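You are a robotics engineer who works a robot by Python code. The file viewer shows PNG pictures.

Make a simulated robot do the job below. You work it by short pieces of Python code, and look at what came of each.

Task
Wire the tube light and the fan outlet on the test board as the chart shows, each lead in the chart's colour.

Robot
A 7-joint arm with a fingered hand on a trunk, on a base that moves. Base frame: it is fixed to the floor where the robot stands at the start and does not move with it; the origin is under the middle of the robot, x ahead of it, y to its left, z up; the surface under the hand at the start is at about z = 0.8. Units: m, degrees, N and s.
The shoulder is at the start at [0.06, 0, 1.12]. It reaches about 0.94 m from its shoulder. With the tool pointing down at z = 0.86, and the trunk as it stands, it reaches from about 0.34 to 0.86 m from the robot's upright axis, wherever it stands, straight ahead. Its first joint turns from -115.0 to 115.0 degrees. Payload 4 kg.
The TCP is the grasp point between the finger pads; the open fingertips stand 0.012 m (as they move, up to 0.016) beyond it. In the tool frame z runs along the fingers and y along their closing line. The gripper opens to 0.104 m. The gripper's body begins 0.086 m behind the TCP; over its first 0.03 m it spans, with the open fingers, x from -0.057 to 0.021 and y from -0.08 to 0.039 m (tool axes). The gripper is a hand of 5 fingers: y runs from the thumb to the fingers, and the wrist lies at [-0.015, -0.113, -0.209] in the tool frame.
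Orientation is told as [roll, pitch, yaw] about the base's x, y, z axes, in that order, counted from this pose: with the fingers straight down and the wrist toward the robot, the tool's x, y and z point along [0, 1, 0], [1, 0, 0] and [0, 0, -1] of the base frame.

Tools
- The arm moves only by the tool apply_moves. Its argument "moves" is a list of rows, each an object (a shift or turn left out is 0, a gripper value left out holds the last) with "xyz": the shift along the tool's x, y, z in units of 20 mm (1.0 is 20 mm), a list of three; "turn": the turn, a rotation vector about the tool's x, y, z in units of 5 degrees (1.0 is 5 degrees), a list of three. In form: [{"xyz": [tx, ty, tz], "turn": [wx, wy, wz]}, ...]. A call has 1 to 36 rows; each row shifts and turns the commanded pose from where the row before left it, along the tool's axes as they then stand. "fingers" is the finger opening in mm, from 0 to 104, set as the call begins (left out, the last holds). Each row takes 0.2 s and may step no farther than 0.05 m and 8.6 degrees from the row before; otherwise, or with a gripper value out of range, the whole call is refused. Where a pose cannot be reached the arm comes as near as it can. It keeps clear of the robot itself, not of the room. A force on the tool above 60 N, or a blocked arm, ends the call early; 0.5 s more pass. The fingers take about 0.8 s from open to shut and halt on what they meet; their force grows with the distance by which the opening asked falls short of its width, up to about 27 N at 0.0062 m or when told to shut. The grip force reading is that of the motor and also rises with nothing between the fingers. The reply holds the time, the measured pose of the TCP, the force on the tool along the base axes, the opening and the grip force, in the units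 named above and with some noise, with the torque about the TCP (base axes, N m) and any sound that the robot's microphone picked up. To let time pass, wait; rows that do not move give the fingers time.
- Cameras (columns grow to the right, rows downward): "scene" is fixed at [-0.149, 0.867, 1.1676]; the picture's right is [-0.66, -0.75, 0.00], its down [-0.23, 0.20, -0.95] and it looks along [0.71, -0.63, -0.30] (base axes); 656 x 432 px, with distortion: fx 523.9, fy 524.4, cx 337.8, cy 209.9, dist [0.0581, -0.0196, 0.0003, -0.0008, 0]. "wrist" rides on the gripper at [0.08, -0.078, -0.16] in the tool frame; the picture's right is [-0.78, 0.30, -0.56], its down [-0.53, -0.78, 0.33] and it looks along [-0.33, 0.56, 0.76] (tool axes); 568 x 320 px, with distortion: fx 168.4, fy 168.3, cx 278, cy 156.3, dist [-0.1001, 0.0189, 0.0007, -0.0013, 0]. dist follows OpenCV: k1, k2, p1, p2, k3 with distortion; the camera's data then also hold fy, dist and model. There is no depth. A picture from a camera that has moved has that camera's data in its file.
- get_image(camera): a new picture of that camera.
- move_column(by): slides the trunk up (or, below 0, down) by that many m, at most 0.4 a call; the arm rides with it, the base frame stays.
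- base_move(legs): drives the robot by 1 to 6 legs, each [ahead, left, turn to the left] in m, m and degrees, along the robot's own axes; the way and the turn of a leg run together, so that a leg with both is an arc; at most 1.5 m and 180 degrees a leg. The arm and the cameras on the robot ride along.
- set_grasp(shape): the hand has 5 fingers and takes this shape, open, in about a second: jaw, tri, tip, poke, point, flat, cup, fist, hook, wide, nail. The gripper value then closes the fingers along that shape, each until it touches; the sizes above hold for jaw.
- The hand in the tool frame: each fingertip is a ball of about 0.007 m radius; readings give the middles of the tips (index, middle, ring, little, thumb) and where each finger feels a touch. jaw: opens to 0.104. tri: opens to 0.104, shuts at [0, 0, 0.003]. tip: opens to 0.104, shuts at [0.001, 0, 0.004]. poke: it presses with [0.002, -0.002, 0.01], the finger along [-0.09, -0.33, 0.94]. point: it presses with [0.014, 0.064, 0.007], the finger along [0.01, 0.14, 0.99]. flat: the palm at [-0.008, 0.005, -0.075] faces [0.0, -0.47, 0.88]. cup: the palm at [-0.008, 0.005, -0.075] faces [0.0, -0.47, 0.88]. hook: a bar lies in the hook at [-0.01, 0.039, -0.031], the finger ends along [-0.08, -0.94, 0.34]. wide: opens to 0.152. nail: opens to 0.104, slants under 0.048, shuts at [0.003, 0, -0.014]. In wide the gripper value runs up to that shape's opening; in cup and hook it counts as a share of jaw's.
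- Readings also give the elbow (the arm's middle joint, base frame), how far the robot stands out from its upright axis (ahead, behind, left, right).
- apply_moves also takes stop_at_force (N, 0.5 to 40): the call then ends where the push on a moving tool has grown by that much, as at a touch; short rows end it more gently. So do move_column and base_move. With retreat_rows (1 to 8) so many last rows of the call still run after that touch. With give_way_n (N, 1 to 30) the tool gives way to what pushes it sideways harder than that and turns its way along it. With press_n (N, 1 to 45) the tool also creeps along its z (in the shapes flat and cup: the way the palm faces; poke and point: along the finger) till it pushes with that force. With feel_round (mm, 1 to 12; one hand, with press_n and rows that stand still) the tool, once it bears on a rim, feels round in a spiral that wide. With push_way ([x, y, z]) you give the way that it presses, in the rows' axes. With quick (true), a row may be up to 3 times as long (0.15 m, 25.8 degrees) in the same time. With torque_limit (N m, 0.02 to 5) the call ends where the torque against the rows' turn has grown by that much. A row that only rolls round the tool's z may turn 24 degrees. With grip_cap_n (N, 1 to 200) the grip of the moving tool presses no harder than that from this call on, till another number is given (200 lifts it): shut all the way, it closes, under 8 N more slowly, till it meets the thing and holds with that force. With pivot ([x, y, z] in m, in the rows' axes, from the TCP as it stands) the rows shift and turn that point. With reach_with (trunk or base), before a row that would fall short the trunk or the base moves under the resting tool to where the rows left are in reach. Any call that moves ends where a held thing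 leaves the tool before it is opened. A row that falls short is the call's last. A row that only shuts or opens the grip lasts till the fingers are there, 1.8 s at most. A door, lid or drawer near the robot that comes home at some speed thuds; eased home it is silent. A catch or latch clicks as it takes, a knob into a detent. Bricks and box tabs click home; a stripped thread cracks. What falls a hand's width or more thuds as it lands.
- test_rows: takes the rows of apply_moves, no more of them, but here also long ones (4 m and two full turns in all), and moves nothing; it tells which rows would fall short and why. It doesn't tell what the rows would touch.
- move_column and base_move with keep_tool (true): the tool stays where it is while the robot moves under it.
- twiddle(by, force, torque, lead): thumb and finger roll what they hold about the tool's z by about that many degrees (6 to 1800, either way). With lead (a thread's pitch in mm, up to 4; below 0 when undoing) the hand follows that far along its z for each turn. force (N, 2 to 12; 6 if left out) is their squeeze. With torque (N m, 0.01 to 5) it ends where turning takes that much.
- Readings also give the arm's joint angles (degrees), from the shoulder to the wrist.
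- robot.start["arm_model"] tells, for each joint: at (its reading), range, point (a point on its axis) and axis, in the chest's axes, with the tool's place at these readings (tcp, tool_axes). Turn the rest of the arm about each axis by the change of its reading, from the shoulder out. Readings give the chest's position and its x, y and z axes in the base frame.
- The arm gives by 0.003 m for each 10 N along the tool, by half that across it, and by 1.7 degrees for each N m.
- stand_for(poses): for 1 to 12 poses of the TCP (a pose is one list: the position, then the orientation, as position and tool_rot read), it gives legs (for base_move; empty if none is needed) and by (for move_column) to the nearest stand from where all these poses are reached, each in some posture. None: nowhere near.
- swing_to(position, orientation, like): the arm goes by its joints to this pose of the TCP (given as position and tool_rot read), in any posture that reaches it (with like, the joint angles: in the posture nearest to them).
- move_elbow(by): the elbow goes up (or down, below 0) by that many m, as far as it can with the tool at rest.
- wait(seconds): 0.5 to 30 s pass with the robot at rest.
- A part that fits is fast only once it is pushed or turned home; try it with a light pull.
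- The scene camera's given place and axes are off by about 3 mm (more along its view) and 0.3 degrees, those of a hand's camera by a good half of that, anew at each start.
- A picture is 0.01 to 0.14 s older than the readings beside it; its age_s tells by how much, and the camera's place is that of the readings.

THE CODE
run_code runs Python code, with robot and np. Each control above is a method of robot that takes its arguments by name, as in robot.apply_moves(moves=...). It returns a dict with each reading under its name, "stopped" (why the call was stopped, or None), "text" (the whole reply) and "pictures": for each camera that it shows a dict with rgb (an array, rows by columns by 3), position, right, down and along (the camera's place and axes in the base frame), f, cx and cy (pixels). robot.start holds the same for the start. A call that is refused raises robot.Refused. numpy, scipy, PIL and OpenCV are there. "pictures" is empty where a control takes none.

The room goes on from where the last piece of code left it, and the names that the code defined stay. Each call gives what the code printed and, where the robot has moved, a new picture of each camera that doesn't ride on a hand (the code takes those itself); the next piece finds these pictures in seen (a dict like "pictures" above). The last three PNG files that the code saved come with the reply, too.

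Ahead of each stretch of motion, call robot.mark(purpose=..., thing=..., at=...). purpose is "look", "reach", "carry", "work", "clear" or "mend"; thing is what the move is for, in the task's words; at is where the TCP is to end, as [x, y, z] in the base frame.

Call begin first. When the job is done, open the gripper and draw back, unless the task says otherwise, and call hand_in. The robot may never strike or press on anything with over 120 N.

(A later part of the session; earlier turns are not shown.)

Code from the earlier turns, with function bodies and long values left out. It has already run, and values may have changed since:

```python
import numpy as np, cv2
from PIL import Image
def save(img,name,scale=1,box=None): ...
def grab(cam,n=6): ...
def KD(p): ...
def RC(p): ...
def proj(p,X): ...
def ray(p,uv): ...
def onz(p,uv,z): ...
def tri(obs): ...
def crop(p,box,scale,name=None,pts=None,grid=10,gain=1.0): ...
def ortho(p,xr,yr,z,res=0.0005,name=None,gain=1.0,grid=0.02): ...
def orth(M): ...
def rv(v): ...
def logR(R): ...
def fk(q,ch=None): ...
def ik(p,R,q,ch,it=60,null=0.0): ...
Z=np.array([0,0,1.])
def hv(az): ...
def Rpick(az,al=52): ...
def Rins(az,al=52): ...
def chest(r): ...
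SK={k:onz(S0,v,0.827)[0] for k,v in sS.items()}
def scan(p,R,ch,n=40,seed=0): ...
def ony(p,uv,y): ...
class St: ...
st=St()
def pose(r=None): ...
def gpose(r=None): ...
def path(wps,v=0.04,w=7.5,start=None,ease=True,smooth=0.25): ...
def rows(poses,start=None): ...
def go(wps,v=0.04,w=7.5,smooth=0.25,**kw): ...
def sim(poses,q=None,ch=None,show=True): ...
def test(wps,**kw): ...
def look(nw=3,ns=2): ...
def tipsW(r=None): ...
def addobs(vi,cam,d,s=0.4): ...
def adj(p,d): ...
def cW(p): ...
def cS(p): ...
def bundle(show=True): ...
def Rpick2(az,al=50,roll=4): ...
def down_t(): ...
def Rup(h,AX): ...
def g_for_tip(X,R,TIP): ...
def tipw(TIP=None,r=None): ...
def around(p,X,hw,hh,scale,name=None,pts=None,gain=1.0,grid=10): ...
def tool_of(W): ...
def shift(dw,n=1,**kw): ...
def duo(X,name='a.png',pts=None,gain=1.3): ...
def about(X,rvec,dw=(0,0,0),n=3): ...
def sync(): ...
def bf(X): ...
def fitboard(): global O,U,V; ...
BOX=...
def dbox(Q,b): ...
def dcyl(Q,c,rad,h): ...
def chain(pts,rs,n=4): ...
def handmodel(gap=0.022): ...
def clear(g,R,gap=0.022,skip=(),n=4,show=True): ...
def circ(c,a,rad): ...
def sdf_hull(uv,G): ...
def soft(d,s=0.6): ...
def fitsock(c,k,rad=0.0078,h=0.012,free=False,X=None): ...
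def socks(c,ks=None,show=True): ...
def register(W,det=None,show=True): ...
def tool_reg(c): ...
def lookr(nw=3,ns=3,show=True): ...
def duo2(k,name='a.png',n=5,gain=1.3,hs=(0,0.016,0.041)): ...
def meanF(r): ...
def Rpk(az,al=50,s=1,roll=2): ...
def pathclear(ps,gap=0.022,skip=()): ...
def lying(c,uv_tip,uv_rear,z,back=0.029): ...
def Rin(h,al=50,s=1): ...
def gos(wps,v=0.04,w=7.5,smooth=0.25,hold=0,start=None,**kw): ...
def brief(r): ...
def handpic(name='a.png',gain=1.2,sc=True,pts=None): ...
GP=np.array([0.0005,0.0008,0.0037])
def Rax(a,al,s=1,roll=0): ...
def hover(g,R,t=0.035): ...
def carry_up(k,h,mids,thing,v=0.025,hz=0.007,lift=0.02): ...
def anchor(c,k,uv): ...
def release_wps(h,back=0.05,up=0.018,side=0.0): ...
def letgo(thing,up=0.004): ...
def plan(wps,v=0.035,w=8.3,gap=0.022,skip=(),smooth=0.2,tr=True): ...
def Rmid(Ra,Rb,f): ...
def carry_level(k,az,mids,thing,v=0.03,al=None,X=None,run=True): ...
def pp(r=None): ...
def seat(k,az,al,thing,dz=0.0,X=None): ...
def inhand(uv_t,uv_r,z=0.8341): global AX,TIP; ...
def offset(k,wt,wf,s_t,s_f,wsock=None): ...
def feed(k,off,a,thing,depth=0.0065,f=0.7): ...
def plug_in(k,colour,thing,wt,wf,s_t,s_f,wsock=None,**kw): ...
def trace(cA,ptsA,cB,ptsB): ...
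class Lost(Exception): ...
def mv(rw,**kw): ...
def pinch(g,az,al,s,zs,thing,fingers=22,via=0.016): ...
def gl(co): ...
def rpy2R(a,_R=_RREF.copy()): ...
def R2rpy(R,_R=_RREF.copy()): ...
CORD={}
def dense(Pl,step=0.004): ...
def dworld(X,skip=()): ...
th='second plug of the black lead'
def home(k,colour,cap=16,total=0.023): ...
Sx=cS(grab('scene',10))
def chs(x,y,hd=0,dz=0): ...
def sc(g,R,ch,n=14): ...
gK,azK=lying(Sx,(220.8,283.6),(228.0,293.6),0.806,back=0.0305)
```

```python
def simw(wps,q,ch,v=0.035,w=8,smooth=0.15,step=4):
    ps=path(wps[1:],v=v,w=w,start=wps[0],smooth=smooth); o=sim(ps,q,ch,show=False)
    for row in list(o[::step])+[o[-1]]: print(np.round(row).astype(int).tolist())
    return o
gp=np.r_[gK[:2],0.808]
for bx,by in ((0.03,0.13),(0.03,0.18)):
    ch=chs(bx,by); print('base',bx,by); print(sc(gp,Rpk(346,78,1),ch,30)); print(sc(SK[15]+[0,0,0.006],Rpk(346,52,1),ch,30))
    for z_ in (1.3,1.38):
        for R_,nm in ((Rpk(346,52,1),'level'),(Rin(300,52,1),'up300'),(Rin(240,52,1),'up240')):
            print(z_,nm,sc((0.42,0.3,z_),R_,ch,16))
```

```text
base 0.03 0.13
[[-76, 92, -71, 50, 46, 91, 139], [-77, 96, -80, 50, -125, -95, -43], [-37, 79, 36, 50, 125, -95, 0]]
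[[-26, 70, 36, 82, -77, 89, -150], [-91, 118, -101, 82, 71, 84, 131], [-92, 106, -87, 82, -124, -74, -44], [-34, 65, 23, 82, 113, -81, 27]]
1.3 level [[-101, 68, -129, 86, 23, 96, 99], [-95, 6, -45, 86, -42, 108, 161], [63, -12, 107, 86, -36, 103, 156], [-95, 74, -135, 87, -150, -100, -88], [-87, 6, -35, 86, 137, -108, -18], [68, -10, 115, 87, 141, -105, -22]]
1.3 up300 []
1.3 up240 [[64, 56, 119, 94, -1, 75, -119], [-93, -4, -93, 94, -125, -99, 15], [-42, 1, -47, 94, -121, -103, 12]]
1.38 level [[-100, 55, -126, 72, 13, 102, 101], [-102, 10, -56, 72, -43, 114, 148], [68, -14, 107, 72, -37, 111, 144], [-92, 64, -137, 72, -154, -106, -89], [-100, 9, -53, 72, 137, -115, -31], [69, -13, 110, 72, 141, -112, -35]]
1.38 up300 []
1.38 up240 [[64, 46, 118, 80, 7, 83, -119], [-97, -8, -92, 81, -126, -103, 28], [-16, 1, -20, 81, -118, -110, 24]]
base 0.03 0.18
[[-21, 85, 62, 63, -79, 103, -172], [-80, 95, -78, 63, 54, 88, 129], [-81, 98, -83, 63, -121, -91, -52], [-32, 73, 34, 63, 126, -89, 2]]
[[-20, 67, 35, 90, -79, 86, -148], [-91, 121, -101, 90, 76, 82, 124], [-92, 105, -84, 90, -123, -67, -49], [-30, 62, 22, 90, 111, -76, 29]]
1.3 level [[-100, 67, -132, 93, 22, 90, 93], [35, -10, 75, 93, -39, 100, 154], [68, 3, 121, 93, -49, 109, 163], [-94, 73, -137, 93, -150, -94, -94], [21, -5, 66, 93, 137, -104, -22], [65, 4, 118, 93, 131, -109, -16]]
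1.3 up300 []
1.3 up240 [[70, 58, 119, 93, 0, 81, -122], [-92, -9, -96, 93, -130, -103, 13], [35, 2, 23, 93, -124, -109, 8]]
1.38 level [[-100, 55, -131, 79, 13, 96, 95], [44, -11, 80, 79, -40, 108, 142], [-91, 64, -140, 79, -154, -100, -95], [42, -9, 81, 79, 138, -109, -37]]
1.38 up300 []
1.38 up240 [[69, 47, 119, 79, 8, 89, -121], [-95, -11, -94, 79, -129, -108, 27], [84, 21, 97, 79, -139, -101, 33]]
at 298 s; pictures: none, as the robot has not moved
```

```python
ga,Ra=st.g.copy(),st.R.copy()
CORD.pop('y1013'); CORD.pop('k14')
BOX['loopsR']=(0.03,0.24,0.0,0.17,0.03,0.082)
wps1=[(ga+hv(260)*0.02+[0,0,0.008],Ra),(ga+hv(255)*0.05+[0,0,0.03],Ra),(np.array([0.345,-0.06,0.94]),Rmid(Ra,Rpk(215,75,1),0.55)),(np.array([0.42,0.0,1.02]),Rpk(170,72,1))]
ps=plan(wps1,v=0.035,w=8.3,skip=('s5','p5','loopsR'))
RB=Rpk(346,78,1); gh=hover(np.r_[gK[:2],0.8083],RB)
wps2=[(np.array([0.45,0.15,1.02]),Rpk(170,72,1)),(np.array([0.48,0.32,0.99]),Rpk(90,75,1)),(np.array([0.51,0.46,0.91]),Rpk(20,78,1)),(gh,RB)]
q=sim(ps,show=False)[-1,:7]
simw(wps2,q,chs(0.03,0.15),w=8.3,smooth=0.2); print(gh)
pathclear(path(wps2[1:],start=wps2[0]))
```

```text
sim n 17 end [ -22.   37.  -52.  100. -126.  -93.   59.    0.] min [ -22.   37.  -54.  100. -137.  -97.  -78.    0.] max [   3.   63.  -32.  109. -126.  -93.   59.    0.]
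path clearance [(26.4, 'tips', 'supply', 0), (32.5, 'tips', 's6', 1), (48.5, 'tips', 's6', 2)]
every row is in reach
[-23, 36, -52, 102, -124, -90, 62, 0]
[-40, 29, -58, 117, -108, -67, 85, 0]
[-65, 23, -63, 127, -94, -33, 111, 0]
[-96, 61, -85, 123, -92, -38, 171, 0]
[-91, 110, -112, 104, -90, -83, 172, 248]
[-75, 117, -129, 77, -90, -108, 172, 434]
[-67, 112, -127, 59, -90, -114, 172, 548]
[0.5162 0.5126 0.8409]
path clearance [(45.2, 'index', 'table', 25), (52.7, 'index', 'table', 24), (67.6, 'index', 'table', 23)]
at 298 s; pictures: scene
```

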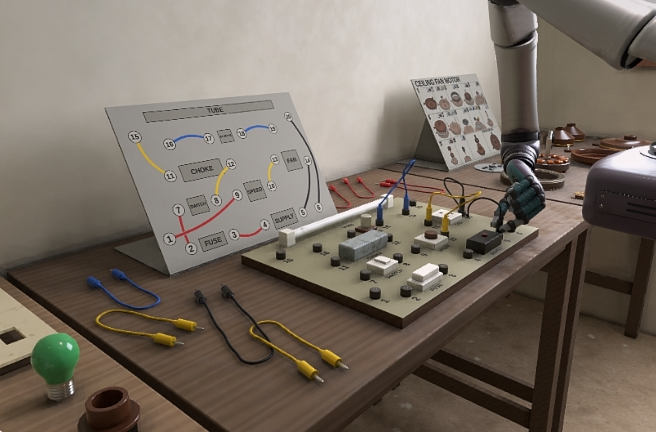

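```python
def armclear(o,ch,show=True):
    out=[]
    for j,row in enumerate(o):
        _,_,P_,_=fk(row[:7],ch)
        X=np.concatenate([np.linspace(P_[1],P_[3],6),np.linspace(P_[3],P_[5],8)]); rad=np.r_[[0.065]*6,np.linspace(0.065,0.045,8)]
        for k,d in dworld(X).items(): out.append((round(float((d-rad).min()*1000)),k,j))
    out.sort()
    if show: print('arm clearance',out[:3],'elbow end',np.round(P_[3],3))
    return out[0]
wps1=[(ga+hv(260)*0.02+[0,0,0.008],Ra),(ga+hv(255)*0.05+[0,0,0.03],Ra),(np.array([0.345,-0.05,0.93]),Rmid(Ra,Rpk(270,85,1),0.4)),(np.array([0.42,0.05,0.985]),Rmid(Ra,Rpk(275,85,1),0.85))]
ps=plan(wps1,v=0.035,w=8.3,skip=('s5','p5','loopsR'))
q=sim(ps,show=False)[-1,:7]
for bx,by,dz in ((0.03,0.15,0),(0.03,0.18,0),(0.04,0.18,0.06)):
    ch=chs(bx,by,0,dz); print('base',bx,by,dz)
    wps2=[(wps1[-1][0]+[bx,by,dz],wps1[-1][1]),(np.array([0.48,0.38,0.96]),Rpk(310,80,1)),(np.array([0.51,0.48,0.89]),Rpk(338,78,1)),(gh,RB),(np.r_[gK[:2],0.808],RB),(np.r_[gK[:2],0.85],RB),(SK[15]+[0,0,0.02],Rpk(320,78,1)),(SK[15]+[0,0,0.006],Rpk(320,52,1))]
    o=simw(wps2,q,ch,w=8.3,smooth=0.02,step=3); armclear(o,ch)
```

```text
sim n 10 end [ -51.   54.  -68.   95. -142. -100.  -33.    0.] min [ -51.   50.  -68.   95. -142. -100.  -79.    0.] max [   2.   63.  -32.  108. -132.  -93.  -33.    0.]
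path clearance [(25.4, 'tips', 'supply', 0), (31.0, 'tips', 's6', 1), (53.4, 'tips', 's6', 2)]
every row is in reach
base 0.03 0.15 0
[-54, 55, -68, 94, -142, -100, -33, 0]
[-67, 63, -70, 84, -142, -101, -32, 0]
[-74, 74, -72, 71, -141, -101, -36, 0]
[-77, 85, -75, 59, -136, -96, -44, 0]
[-79, 91, -77, 57, -130, -92, -47, 0]
[-73, 89, -77, 63, -129, -96, -43, 0]
[-75, 95, -81, 66, -129, -93, -31, 0]
[-78, 102, -85, 66, -129, -93, -22, 0]
arm clearance [(149, 'chart', 16), (151, 'table', 20), (152, 'chart', 17)] elbow end [0.159 0.486 1.05 ]
base 0.03 0.18 0
[-54, 55, -69, 94, -142, -100, -33, 0]
[-69, 65, -72, 85, -142, -100, -36, 0]
[-76, 77, -75, 74, -139, -97, -43, 0]
[-79, 88, -77, 64, -133, -92, -49, 0]
[-80, 90, -79, 66, -129, -91, -52, 0]
[-70, 90, -79, 70, -128, -94, -46, 0]
[-78, 101, -85, 72, -128, -90, -29, 0]
[-79, 103, -86, 72, -128, -90, -26, 0]
arm clearance [(151, 'chart', 15), (151, 'chart', 16), (151, 'table', 19)] elbow end [0.153 0.515 1.041]
base 0.04 0.18 0.06
[-54, 56, -68, 94, -141, -99, -33, 0]
[-68, 68, -70, 88, -139, -96, -36, 0]
[-77, 81, -71, 76, -135, -93, -40, 0]
[-79, 92, -73, 64, -130, -88, -46, 0]
[-81, 95, -76, 65, -127, -87, -49, 0]
[-71, 95, -75, 69, -124, -90, -43, 0]
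[-78, 105, -81, 70, -125, -87, -25, 0]
[-80, 108, -83, 69, -125, -87, -21, 0]
arm clearance [(151, 'chart', 16), (151, 'table', 19), (152, 'chart', 15)] elbow end [0.16  0.508 1.074]
at 298 s; pictures: scene
```

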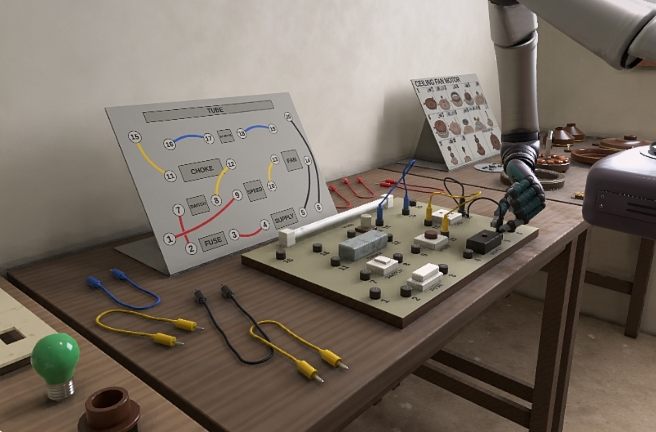

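```python
letgo('black lead 14-5')
robot.mark(purpose='clear',thing='black lead 14-5',at=[0.42,0.05,0.985])
gos(wps1,v=0.035,w=8.3,smooth=0.2)
th='first plug of the second black lead'
robot.mark(purpose='reach',thing=th,at=[float(x) for x in gh])
def bmove(legs,**kw):
    r=robot.base_move(legs=legs,**kw); st.r=r; st.log.append({k:v for k,v in r.items() if k!='pictures'}); brief(r); print(r['robot x, y, heading'],r['chest position'],r['stopped']); st.g,st.R=gpose(); return r
bmove([[0.03,0.16,0]])
lookr(3,3)
wps2=[(np.array([0.48,0.38,0.96]),Rpk(310,80,1)),(np.array([0.51,0.48,0.89]),Rpk(338,78,1)),(gh,RB)]
plan(wps2+[(np.r_[gK[:2],0.808],RB),(np.r_[gK[:2],0.85],RB),(SK[15]+[0,0,0.02],Rpk(320,78,1)),(SK[15]+[0,0,0.006],Rpk(320,52,1))],smooth=0.02)
crop(st.c,(0,0,568,320),2.2,'b.png',grid=50,gain=1.15)
crop(st.s,(360,140,560,280),5,'c.png',grid=20,gain=1.3);
```

```text
t 298.8 G [0.3419 0.0177 0.8421] F [ 0.1 -0.1  1.2] grip 0.1 d 33.9  q [-1, 63, -31, 106, -130, -92, -77]   
t 302.0 G [0.4204 0.0525 0.9868] F [0.  0.6 0. ] grip 0.1 d 36.8  q [-44, 43, -52, 96, -152, -93, -23]   
t 303.8 G [0.4484 0.2097 0.9867] F [-0.3 -0.5  0. ] grip 0.1 d 36.8  q [-44, 43, -52, 96, -152, -93, -23]   
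[0.0287, 0.1565, 0.1] [0.03, 0.1581, 1.1212] None
reg n 6 rot [ 0.05  0.02 -0.03] mm [0.1 0.  0.2] med res 0.07
view 87 G(reg) [0.4486 0.2095 0.9852] [  -3.9    3.3 -176.7] reading-reg [-0.2  0.2  1.6]
sim n 20 end [ -79.  102.  -86.   67. -129.  -92.  -23.    0.] min [ -79.   48.  -86.   56. -149. -101.  -49.    0.] max [ -50.  102.  -58.   94. -129.  -90.  -23.    0.]
path clearance [(2.9, 'tips', 's15', 19), (4.2, 'tips', 's15', 18), (7.4, 'tips', 's15', 17)]
every row is in reach
at 304 s; pictures: scene, b.png, c.png
```

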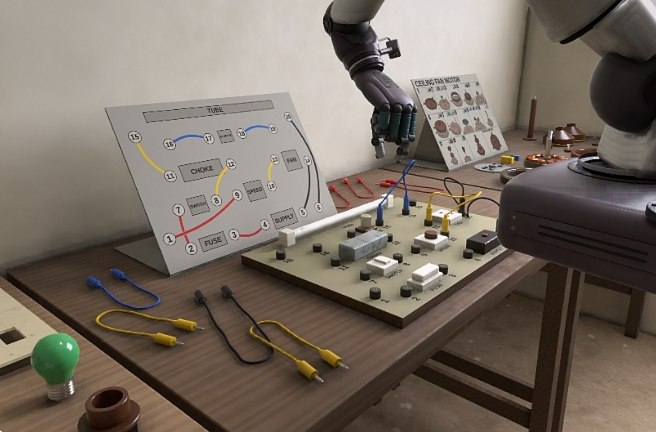

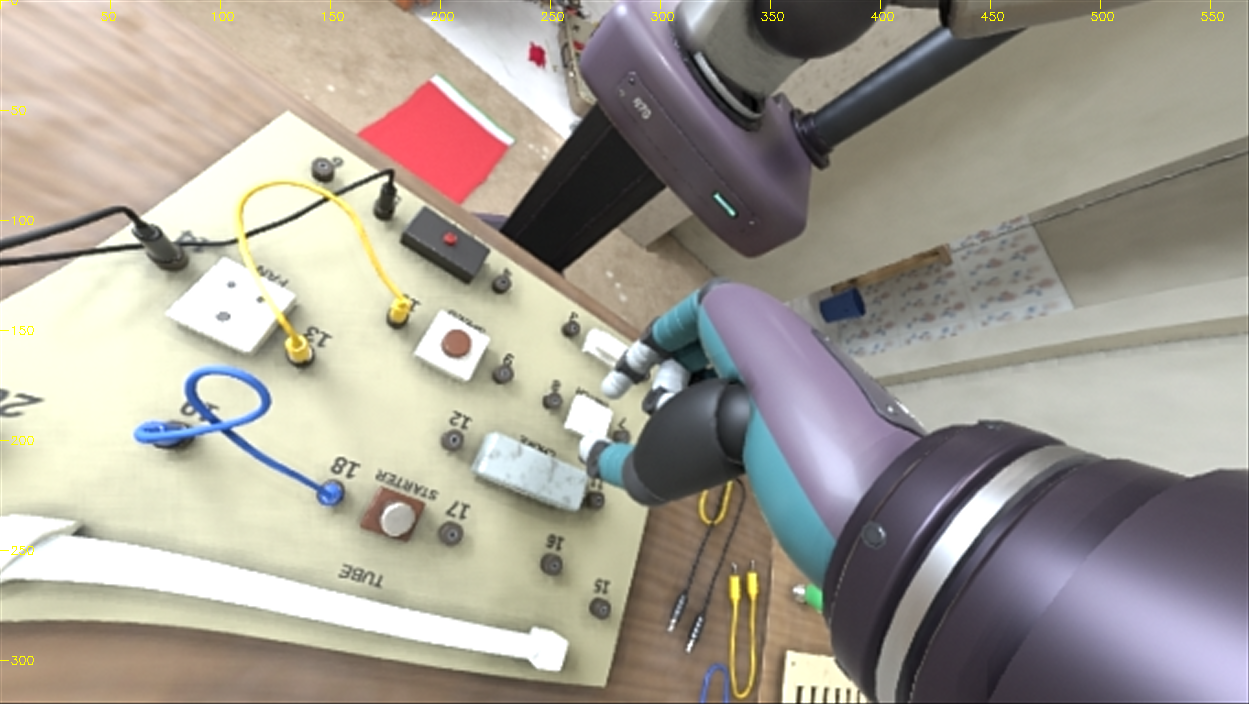

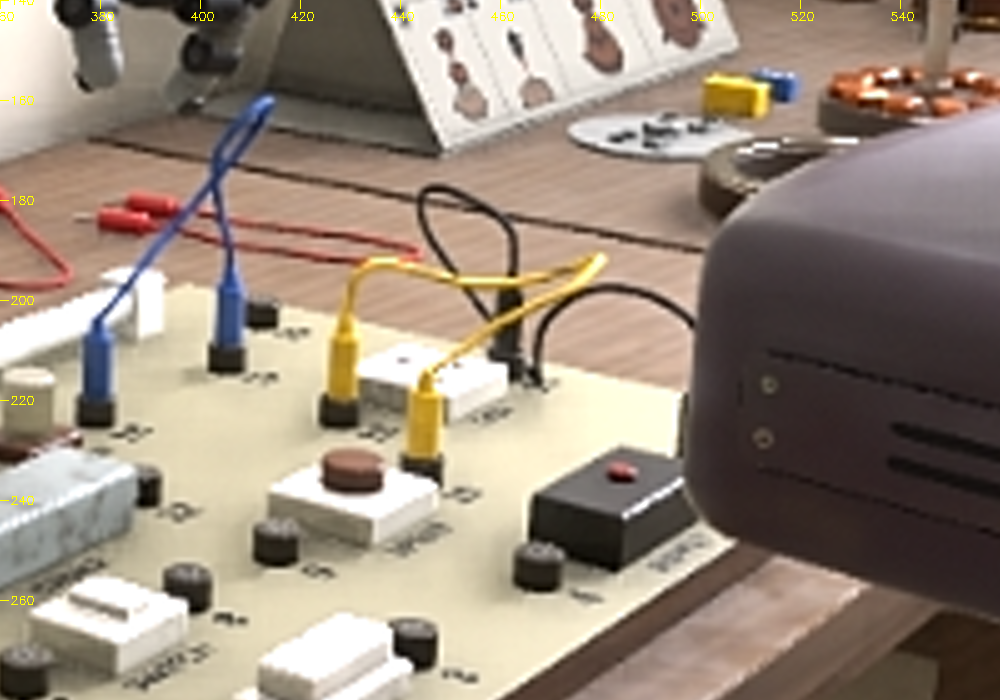

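```python
def sp5(Pl): return np.array(Pl,float)/5+[360,140]
Ty=trace(st.c,np.array([(392,292),(362,245),(340,205),(310,186),(275,184),(245,205),(241,235),(258,275),(285,318)])/2.2,st.s,sp5([(428,378),(470,340),(530,305),(590,272),(603,260),(560,272),(520,282),(470,280),(410,266),(372,262),(352,285),(346,320)]))
Tk=trace(st.c,np.array([(391,178),(380,174),(355,184),(320,202),(280,223),(240,240)])/2.2,st.s,sp5([(700,335),(670,298),(620,286),(570,300),(543,330),(538,380)]))
print(np.round(Ty,4)); print(np.round(Tk,4))
gos(wps2,v=0.035,w=8.3,smooth=0.15)
lookr(3,3); handpic('a.png')
crop(st.c,(0,0,568,320),2.2,'b.png',grid=50,gain=1.15);
```

```text
[[ 0.4285  0.0827  0.899   0.    ]
 [ 0.4112  0.0476  0.8899  0.0001]
 [ 0.3992  0.0209  0.8921  0.    ]
 [ 0.4004 -0.0002  0.8896  0.    ]
 [ 0.4112 -0.0158  0.8836  0.0001]
 [ 0.4312 -0.019   0.8763  0.0001]
 [ 0.4465 -0.0084  0.8716  0.0002]
 [ 0.4615  0.0174  0.8768  0.0002]
 [ 0.4744  0.047   0.8823  0.0001]]
[[ 0.358   0.0268  0.8923  0.0001]
 [ 0.3598  0.0194  0.8899  0.    ]
 [ 0.3778  0.0144  0.8882  0.0001]
 [ 0.3999  0.0064  0.8787  0.0002]
 [ 0.422  -0.0053  0.8616  0.0002]
 [ 0.439  -0.0245  0.8333  0.0001]]
t 306.7 G [0.5161 0.5148 0.8427] F [-0.1 -0.3  0.7] grip 0.1 d 36.8  q [-75, 83, -62, 55, -146, -88, -41]   
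reg n 5 rot [-0.03  0.14 -0.05] mm [ 0.2  0.8 -0.1] med res 0.09
view 88 G(reg) [0.5166 0.5143 0.8412] [  11.7    1.8 -104.1] reading-reg [-0.4  0.6  1.4]
at 307 s; pictures: scene, a.png, b.png
```

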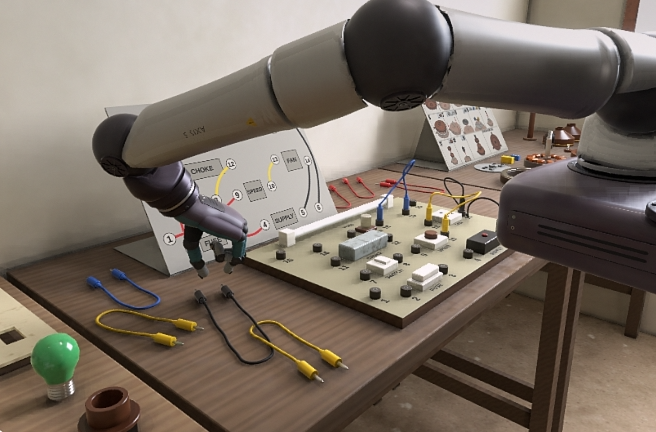

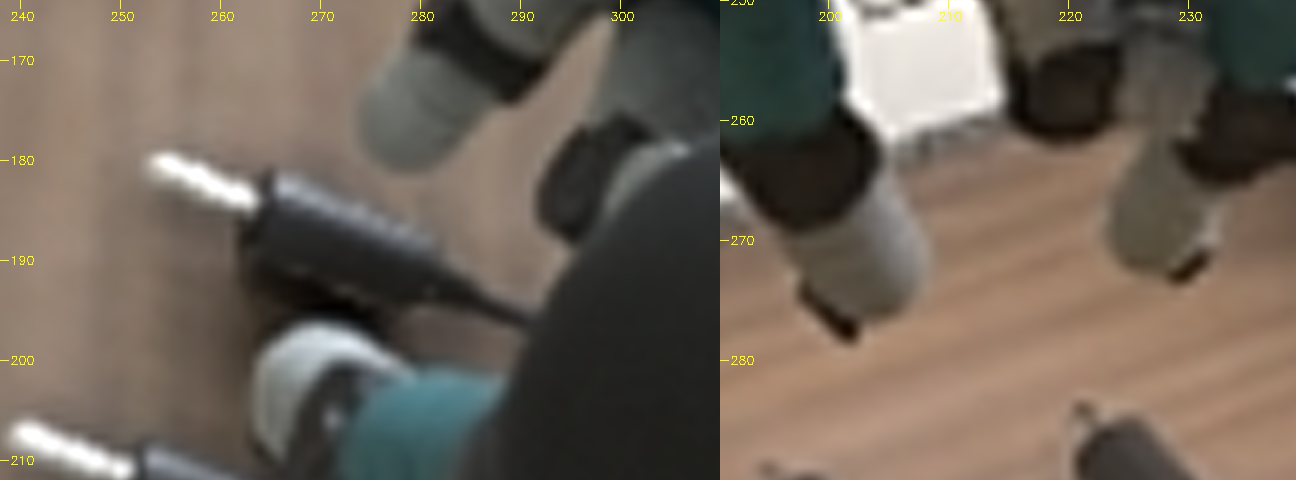

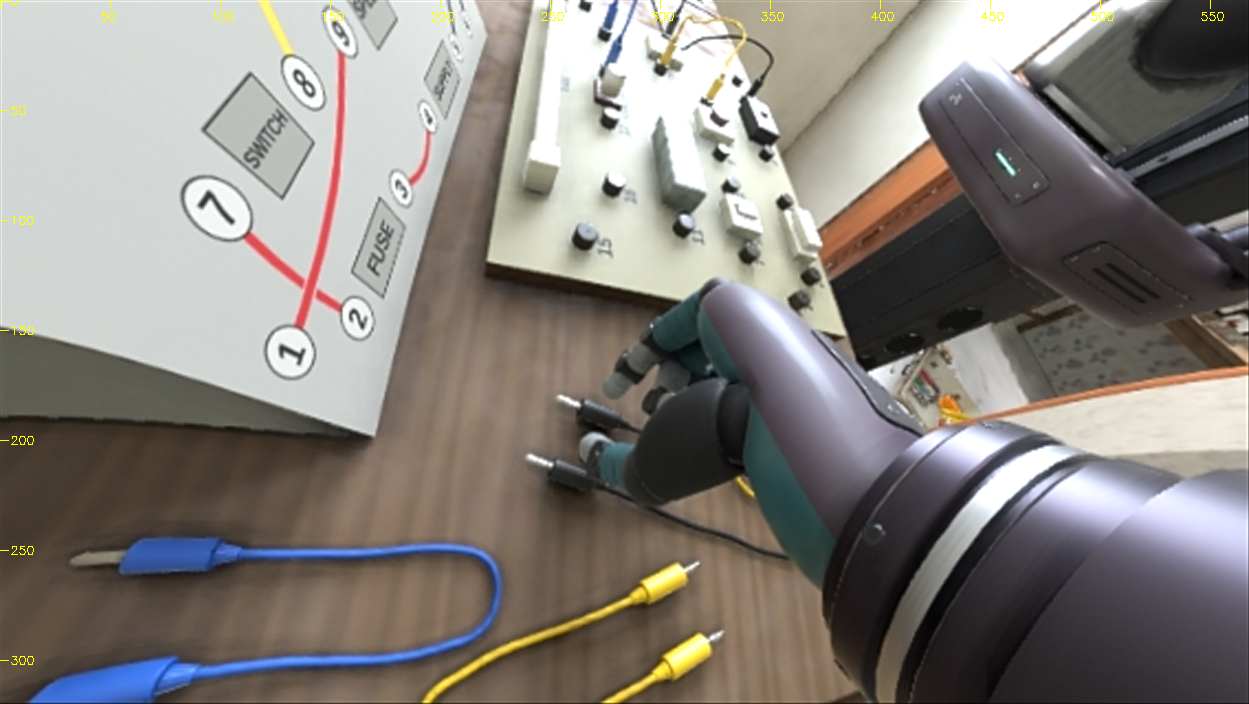

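```python
CORD['y1013']=dense(np.vstack([SK[10]+[0,0,0.035],Ty[1:,:3],SK[13]+[0,0,0.035]]))
CORD['k5']=dense(np.vstack([SK[5]+[0,0,0.035],SK[5]+[0.005,0,0.052],Tk[1:,:3]]))
CORD['k14']=dense([SK[14]+[0,0,0.035],SK[14]+[0.012,-0.003,0.058],(0.51,-0.065,0.892),(0.53,-0.075,0.875),(0.50,-0.068,0.84)])
BOX.pop('loopsR')
g,az=lying(st.c,(252.9,179.9),(279.6,191.4),0.806,back=0.0305)
print(tri([(st.c,(252.9,179.9)),(st.s,(221.0,284.0))]))
r=pinch(g,az,78,1,0.7997,th)
print(r['touch'])
lookr(3,3); handpic('a.png')
```

```text
az 348.2 len 40.5 pinch [0.5059 0.5036 0.806 ]
(array([0.5352, 0.4969, 0.8051]), [array([ 0.06, -0.11]), array([-0.1 ,  0.05])])
t 307.9 G [0.5042 0.5011 0.8092] F [ 0.  -0.1  1.4] grip 0.0 d 36.8 touch I q [-77, 85, -61, 62, -145, -82, -43]   
t 309.7 G [0.5043 0.5009 0.8093] F [-0.3 -0.4  2.2] grip 5.2 d 22.1 touch IT q [-77, 85, -61, 62, -145, -82, -43]   
[[0.0008, 0.0038, 0.0057], None, None, None, [0.0003, -0.0065, 0.0055]]
reg n 3 rot [-0.04  0.07  0.08] mm [0.3 0.4 0. ] med res 0.1
view 89 G(reg) [0.5055 0.5005 0.8088] [  12.     2.2 -102. ] reading-reg [-1.2  0.4  0.5]
at 310 s; pictures: scene, a.png
```

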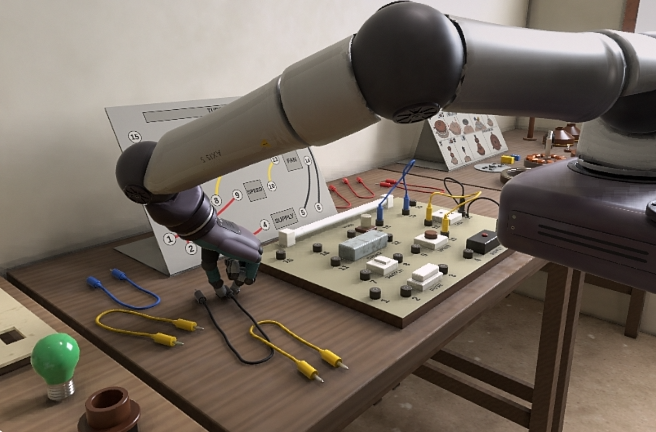

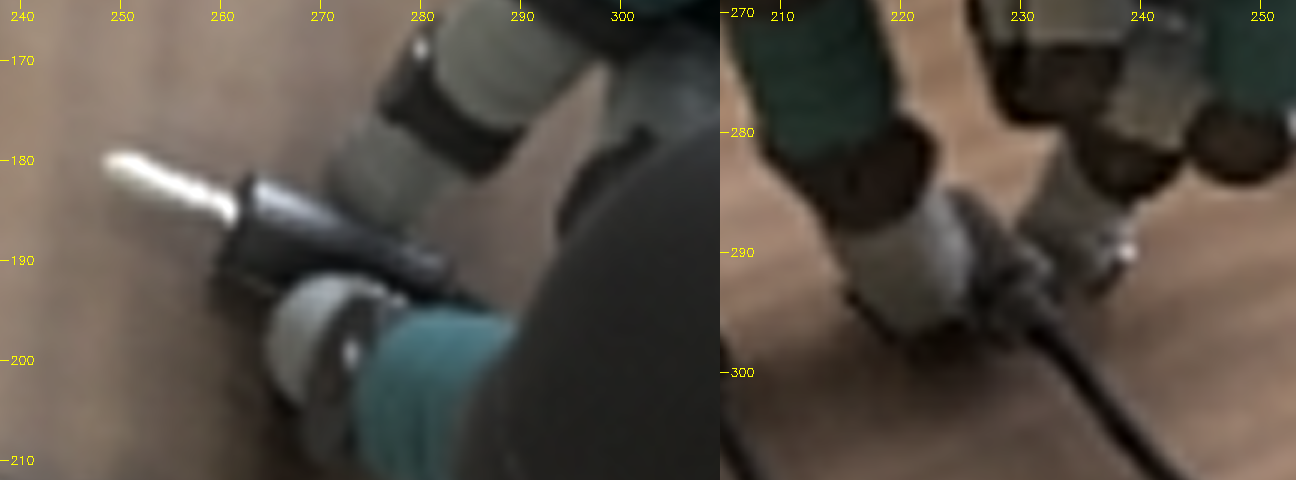

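```python
carry_level(15,325,[((0.52,0.44,0.856),336)],th)
lookr(3,3); handpic('a.png')
crop(st.s,(150,200,400,400),4,'c.png',grid=20,gain=1.4);
```

```text
sim n 7 end [ -70.   89.  -76.   69. -130.  -92.  -46.    0.] min [ -79.   86.  -76.   62. -141.  -92.  -47.    0.] max [ -70.   89.  -66.   69. -130.  -84.  -45.    0.]
path clearance [(10.3, 'tips', 's15', 5), (18.8, 'tips', 's15', 4), (26.2, 'tips', 's15', 3)]
t 311.0 G [0.5047 0.5011 0.8203] F [ 0.4  0.2 -0.3] grip 4.6 d 22.1 touch IT q [-78, 84, -62, 62, -145, -82, -44]   
t 313.2 G [0.5359 0.3812 0.8452] F [ 0.5  0.1 -0.5] grip 2.8 d 21.7 touch IT q [-68, 81, -64, 69, -143, -86, -40]   
reg n 4 rot [-0.08  0.15  0.05] mm [ 0.7  0.9 -0. ] med res 0.1
view 90 G(reg) [0.5363 0.3818 0.8444] [  12.1    1.9 -124.5] reading-reg [-0.5 -0.6  0.7]
at 313 s; pictures: scene, a.png, c.png
```

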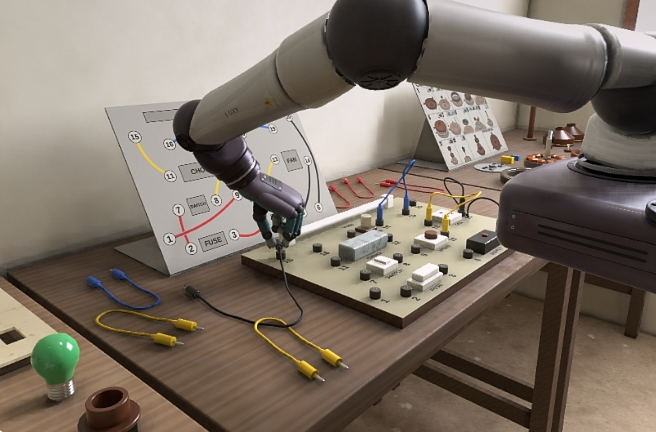

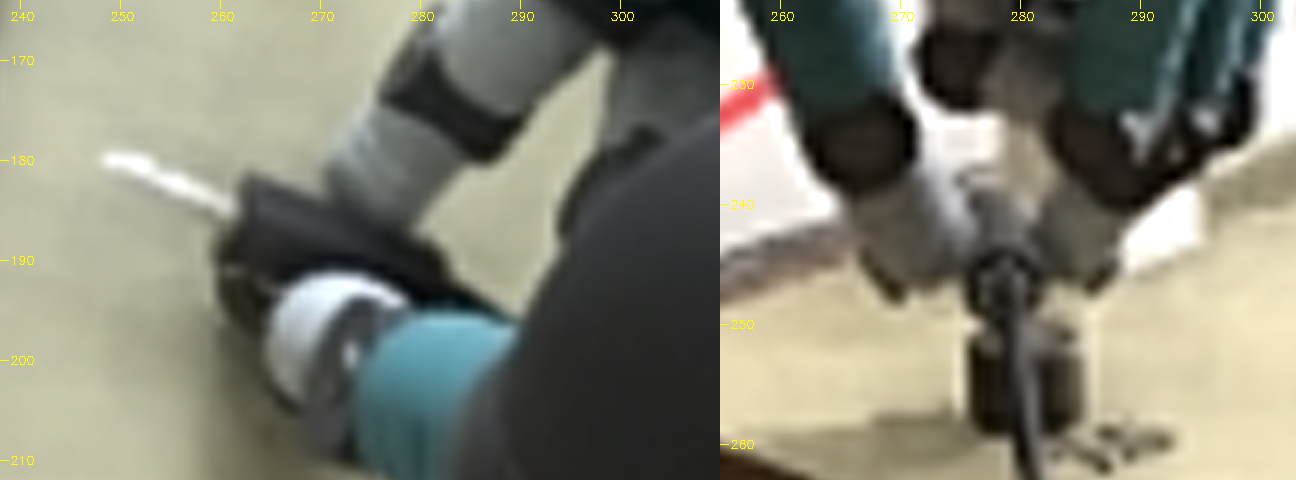

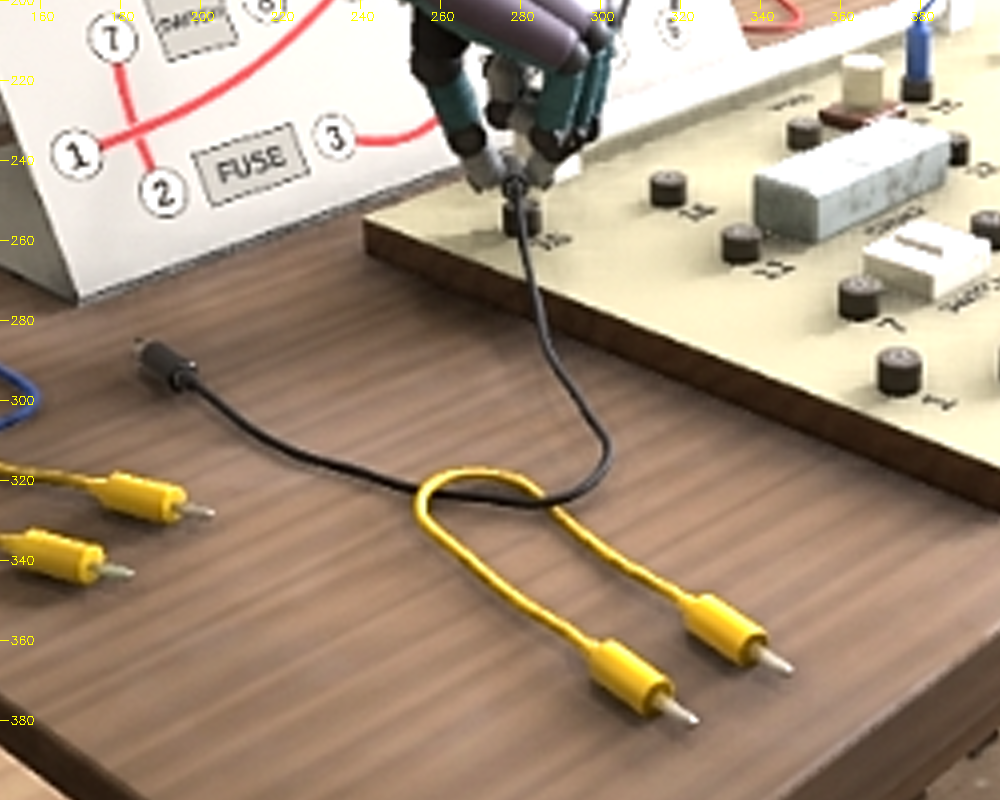

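```python
seat(15,325,52,th,dz=0.0004)
```

```text
t 314.1 G [0.5371 0.3783 0.8382] F [-1.1 -0.4  3.2] grip 2.7 d 21.7 touch IT q [-68, 81, -64, 69, -142, -85, -39]   
t 315.6 G [0.5372 0.3793 0.8371] F [-0.7 -0.3  3.4] grip 2.0 d 23.0 touch IT q [-80, 91, -71, 72, -145, -80, -20]   
reg n 6 rot [0.03 0.   0.  ] mm [ 0.3  0.8 -0.3] med res 0.12
view 91 G(reg) [0.5376 0.3789 0.8362] [  38.2    2.2 -125. ] reading-reg [-0.4  0.3  0.9]
pinch above the plug axis, mm: 2.0 pp [ 0.0008 -0.0011  0.0036]
at 316 s; pictures: scene, a.png
```

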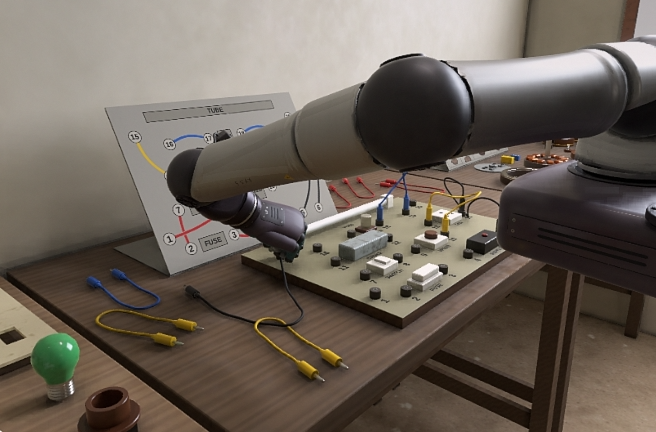

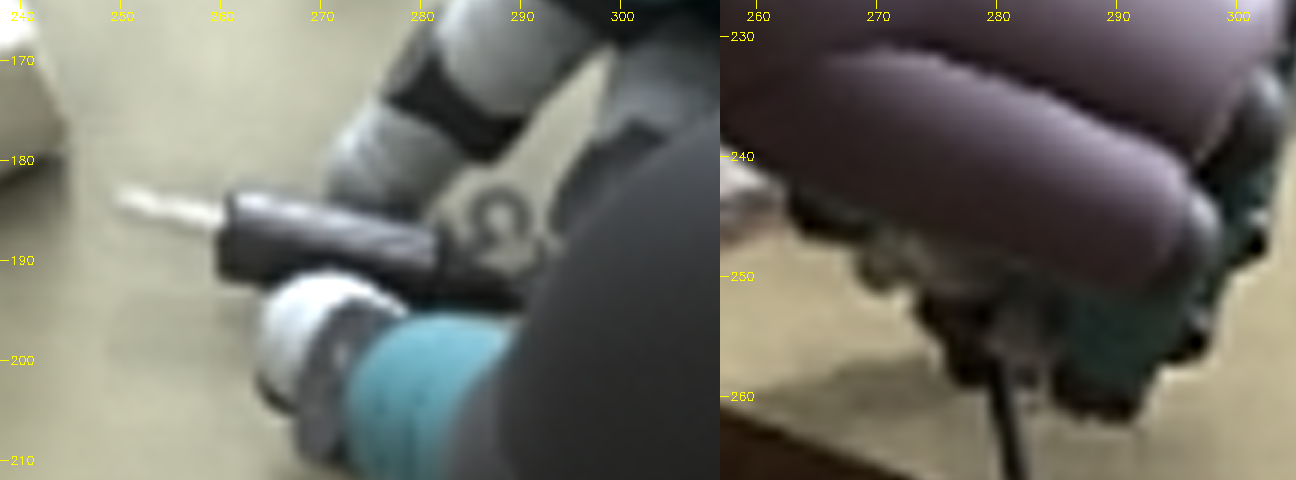

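```python
def seatinfo(l):
    R=pose(l)[1]; f=np.array(l['fingertips']); t=l['touch']
    out=[]
    for i in (0,4):
        out.append(None if t[i] is None else np.round((R@(np.array(t[i])-f[i]))[2]*1000,1))
    print(l['t'],'touch dz',out,'d',np.round((f[0,1]-f[4,1])*1000,1),'gap',l['finger_gap'],'F',meanF(l)[2],'grip',l['grasp_force'],'Gz',np.round(gpose(l)[0][2],4))
for l in st.log:
    if l['t'] in (190.2,222.9,223.6,289.4,290.2,315.6,314.1,313.2,309.7): seatinfo(l)
```

```text
190.2 touch dz [np.float64(0.0), np.float64(1.0)] d 22.9 gap 0.004 F 2.29 grip 6.7 Gz 0.8367
222.9 touch dz [np.float64(1.2), np.float64(-1.3)] d 23.0 gap 0.004 F 3.69 grip 1.8 Gz 0.8359
223.6 touch dz [np.float64(1.0), np.float64(-1.5)] d 21.8 gap 0.0051 F 2.71 grip 6.3 Gz 0.8357
289.4 touch dz [np.float64(-0.7), np.float64(-0.4)] d 21.8 gap 0.0057 F 1.74 grip 1.7 Gz 0.8352
290.2 touch dz [np.float64(-1.5), np.float64(1.2)] d 20.8 gap 0.0057 F 2.27 grip 6.3 Gz 0.8352
309.7 touch dz [np.float64(-0.3), np.float64(-2.3)] d 22.1 gap 0.0036 F 2.15 grip 5.2 Gz 0.8093
313.2 touch dz [np.float64(-0.5), np.float64(-2.5)] d 21.7 gap 0.0066 F -0.5 grip 2.8 Gz 0.8452
314.1 touch dz [np.float64(-0.7), np.float64(-1.5)] d 21.7 gap 0.0067 F 3.2 grip 2.7 Gz 0.8382
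315.6 touch dz [np.float64(0.0), np.float64(-1.8)] d 23.0 gap 0.0075 F 3.43 grip 2.0 Gz 0.8371
at 316 s; pictures: none, as the robot has not moved
```

```python
r=mv(shift([0,0,-0.001],1)+[{'xyz':[0,0,0]}]); seatinfo(r)
r=mv([{'xyz':[0,0,0]}]*1,fingers=0,grip_cap_n=7); seatinfo(r)
lookr(4,0); print('above axis',(st.g[2]-0.8341)*1000); handpic('a.png',sc=False)
for h in (195,210,225,240,255):
    print(h,end=' '); clear(SK[6]+[0,0,0.013],Rin(h,52,1),0.022,skip=('s6',))
```

```text
t 316.1 G [0.5374 0.3796 0.837 ] F [-0.3 -0.6  3.8] grip 2.5 d 23.0 touch IT q [-80, 91, -71, 72, -145, -80, -20]   
316.1 touch dz [np.float64(-0.4), np.float64(-1.6)] d 23.0 gap 0.0075 F 3.8 grip 2.5 Gz 0.837
t 316.8 G [0.5374 0.3798 0.8371] F [-0.2 -0.3  4.6] grip 7.1 d 22.1 touch IT q [-80, 91, -71, 72, -145, -80, -20]   
316.8 touch dz [np.float64(-0.8), np.float64(-2.3)] d 22.1 gap 0.0056 F 4.62 grip 7.1 Gz 0.8371
reg n 6 rot [0.02 0.02 0.07] mm [ 0.4  1.2 -0.4] med res 0.12
view 92 G(reg) [0.5377 0.3794 0.8361] [  38.4    2.1 -125. ] reading-reg [-0.3  0.3  1. ]
above axis 1.9805789220320724
195 [(18.3, 'curl', 'p5'), (20.2, 'index', 'p5'), (22.6, 'curl', 'k5'), (24.3, 'index', 'board')]
210 [(24.3, 'index', 'board'), (25.9, 'tips', 'p5'), (26.6, 'tips', 's5'), (26.9, 'index', 'p5')]
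225 [(24.3, 'index', 'board'), (28.1, 'thumb', 'board'), (28.8, 'tips', 'p5'), (29.3, 'tips', 's5')]
240 [(24.3, 'index', 'board'), (28.1, 'thumb', 'board'), (32.6, 'tips', 'p5'), (32.9, 'tips', 's5')]
255 [(24.3, 'index', 'board'), (28.1, 'thumb', 'board'), (37.0, 'tips', 'p5'), (37.0, 'tips', 's5')]
at 317 s; pictures: scene, a.png
```

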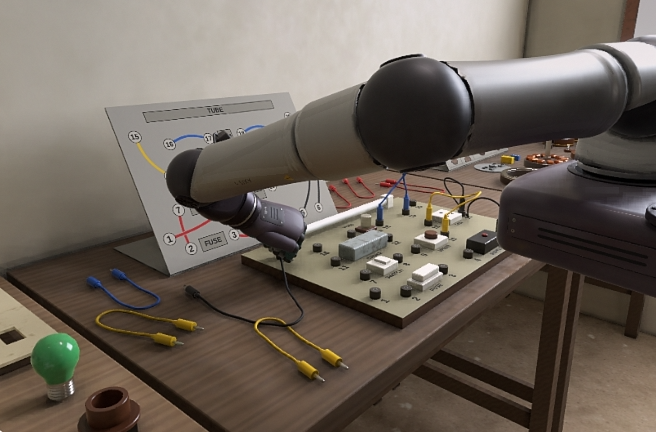

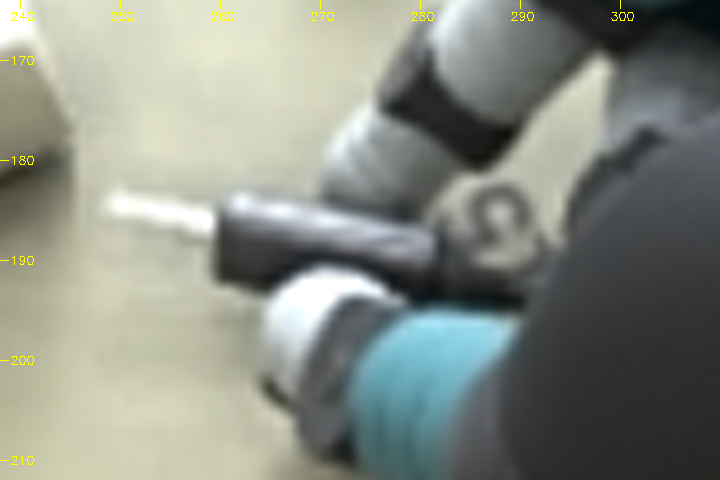

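```python
r=mv(shift([0,0,-0.0005],1)+[{'xyz':[0,0,0]}]*2,fingers=0,grip_cap_n=1); seatinfo(r)
lookr(4,0); print('above axis',(st.g[2]-0.8341)*1000); handpic('a.png',sc=False)
```

```text
t 318.0 G [0.5375 0.3774 0.8351] F [-0.5 -0.1  4.7] grip 0.9 d 23.3 touch IT q [-80, 91, -71, 72, -145, -80, -20]   
318.0 touch dz [np.float64(-1.3), np.float64(0.6)] d 23.3 gap 0.0065 F 4.68 grip 0.9 Gz 0.8351
reg n 6 rot [-0.03  0.13  0.01] mm [ 1.6  0.4 -0.4] med res 0.1
view 93 G(reg) [0.5378 0.3782 0.8348] [  38.4    2.1 -125. ] reading-reg [-0.3 -0.9  0.3]
above axis 0.6841313231854551
at 320 s; pictures: scene, a.png
```

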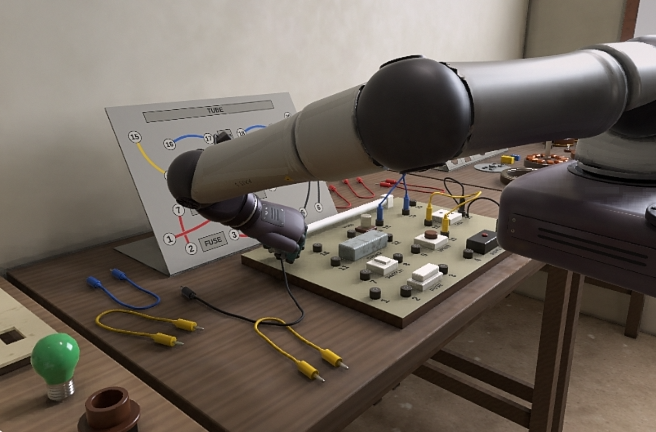

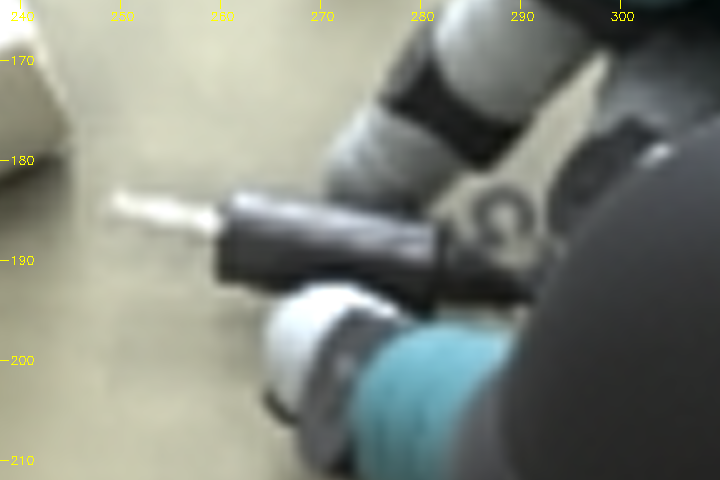

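```python
r=mv([{'xyz':[0,0,0]}]*1,fingers=0,grip_cap_n=7); seatinfo(r)
lookr(4,0); handpic('a.png',sc=False)
wA=[(st.g+[0,0,0.02],st.R),(np.array([0.47,0.43,0.94]),Rpk(322,62,1)),(np.array([0.385,0.505,1.02]),Rpk(315,72,1))]
ps=plan(wA,v=0.03,w=8,gap=0.012,skip=('s15',),smooth=0.15); q=sim(ps,show=False)[-1,:7]
ch=chs(0.03,0.158,0,0.28)
Ri=Rin(215,52,1); Rl=Rpk(290,75,1)
wB=[(np.array([0.385,0.505,1.30]),Rpk(315,72,1)),(np.array([0.41,0.40,1.37]),Rpk(305,75,1)),(np.array([0.42,0.15,1.38]),Rmid(Rl,Ri,0.35)),(np.array([0.46,-0.06,1.36]),Rmid(Rl,Ri,0.7)),(np.array([0.50,-0.18,1.28]),Rmid(Rl,Ri,0.85)),(np.array([0.46,-0.17,1.12]),Ri),(np.array([0.37,-0.09,0.95]),Ri),(SK[6]+[0,0,0.038],Ri),(SK[6]+[0,0,0.013],Ri)]
o=simw(wB,q,ch,v=0.035,smooth=0.1,step=3); armclear(o,ch)
```

```text
t 320.8 G [0.5375 0.3776 0.8348] F [-0.7 -0.2  3.7] grip 7.1 d 22.1 touch IT q [-80, 92, -71, 72, -145, -80, -20]   
320.8 touch dz [np.float64(-1.4), np.float64(0.8)] d 22.1 gap 0.0053 F 3.68 grip 7.1 Gz 0.8348
reg n 6 rot [-0.    0.08  0.02] mm [ 1.8  0.4 -0.5] med res 0.08
view 94 G(reg) [0.5377 0.3786 0.8346] [  38.4    2.1 -125. ] reading-reg [-0.2 -1.   0.2]
sim n 11 end [ -88.   63.  -66.   68. -149. -111.  -13.    0.] min [ -89.   63.  -85.   68. -149. -111.  -31.    0.] max [ -81.   93.  -66.   75. -136.  -82.  -13.    0.]
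path clearance [(34.9, 'curl', 'board', 0), (56.7, 'tips', 'tube', 1), (78.0, 'index', 'board', 2)]
every row is in reach
[-88, 62, -67, 69, -150, -111, -13, 0]
[-85, 55, -75, 78, -154, -112, -21, 0]
[-80, 49, -84, 92, -151, -107, -27, 0]
[-67, 43, -88, 99, -149, -105, -33, 0]
[-41, 37, -80, 98, -147, -105, -40, 0]
[-4, 35, -56, 88, -145, -107, -41, 0]
[31, 42, -25, 73, -145, -108, -35, 0]
[50, 59, -6, 52, -146, -111, -27, 0]
[53, 67, -8, 57, -140, -104, -34, 0]
[54, 76, -11, 62, -135, -98, -43, 0]
[52, 83, -16, 69, -131, -91, -54, 0]
[50, 94, -18, 70, -126, -85, -63, 0]
[49, 105, -19, 63, -121, -82, -65, 0]
[49, 105, -19, 63, -121, -82, -65, 0]
arm clearance [(140, 'table', 36), (157, 'table', 35), (168, 'board', 36)] elbow end [ 0.311 -0.098  1.311]
at 321 s; pictures: scene, a.png
```

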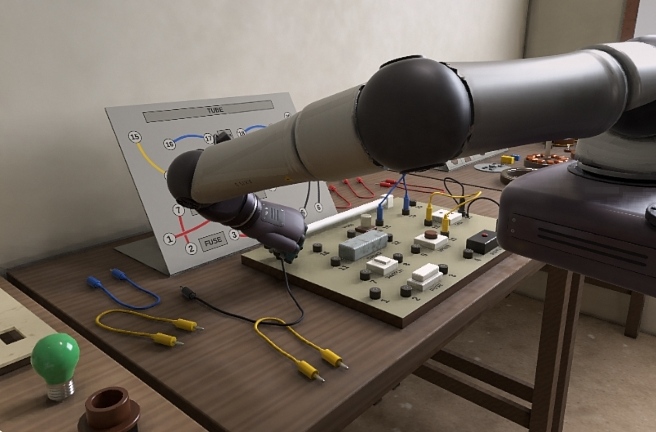

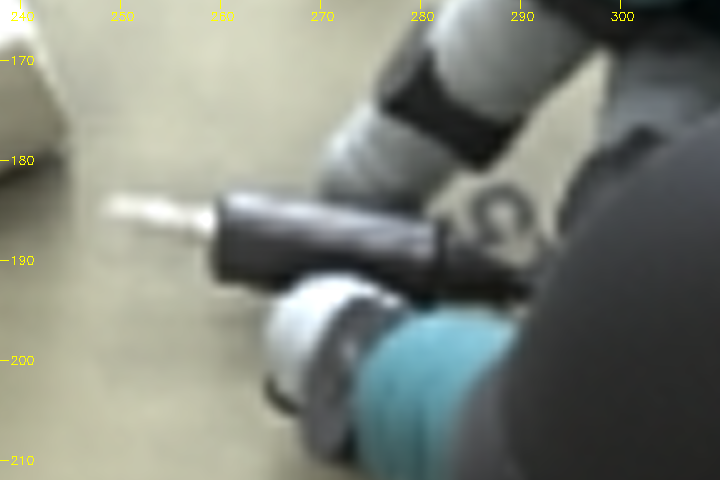

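```python
inhand((248.5,184.3),(281.5,189.8))
robot.mark(purpose='carry',thing='second black lead, out of the yellow loop and to socket 6',at=[0.385,0.505,1.30])
gos(wA,v=0.03,w=8,smooth=0.15)
def cmove(by,**kw):
    r=robot.move_column(by=by,**kw); st.r=r; st.log.append({k:v for k,v in r.items() if k!='pictures'}); brief(r); print(r['chest position'],r['stopped']); st.g,st.R=gpose(); return r
s1=cS(grab('scene',1))
cmove(0.28)
lookr(2,2); handpic('a.png',sc=False)
Image.fromarray(np.hstack([crop(s1,(130,0,400,400),2.2,grid=50,gain=1.4),crop(st.s,(130,0,400,400),2.2,grid=50,gain=1.4)])).save('c.png')
crop(st.c,(0,0,568,320),2.2,'b.png',grid=50,gain=1.15);
```

```text
TIP [ 0.0248 -0.0028  0.0238] AX [ 0.7775 -0.0978  0.6212] len 0.039844903757974504
t 323.6 G [0.3867 0.5049 1.0209] F [-0.1 -0.2  0.5] grip 3.4 d 22.1 touch IT q [-89, 67, -74, 68, -144, -113, -16]   
t 328.7 G [0.387  0.5035 1.2997] F [-0.3 -1.3 -0.1] grip 3.3 d 21.9 touch IT q [-90, 68, -74, 68, -144, -113, -17]   
[0.0311, 0.1603, 1.4009] None
reg n 6 rot [-0.04  0.08 -0.15] mm [0.3 0.2 0.2] med res 0.13
view 95 G(reg) [0.3871 0.5042 1.2989] [  17.7    2.1 -135. ] reading-reg [-0.2 -0.7  0.8]
at 331 s; pictures: scene, a.png, c.png, b.png
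```

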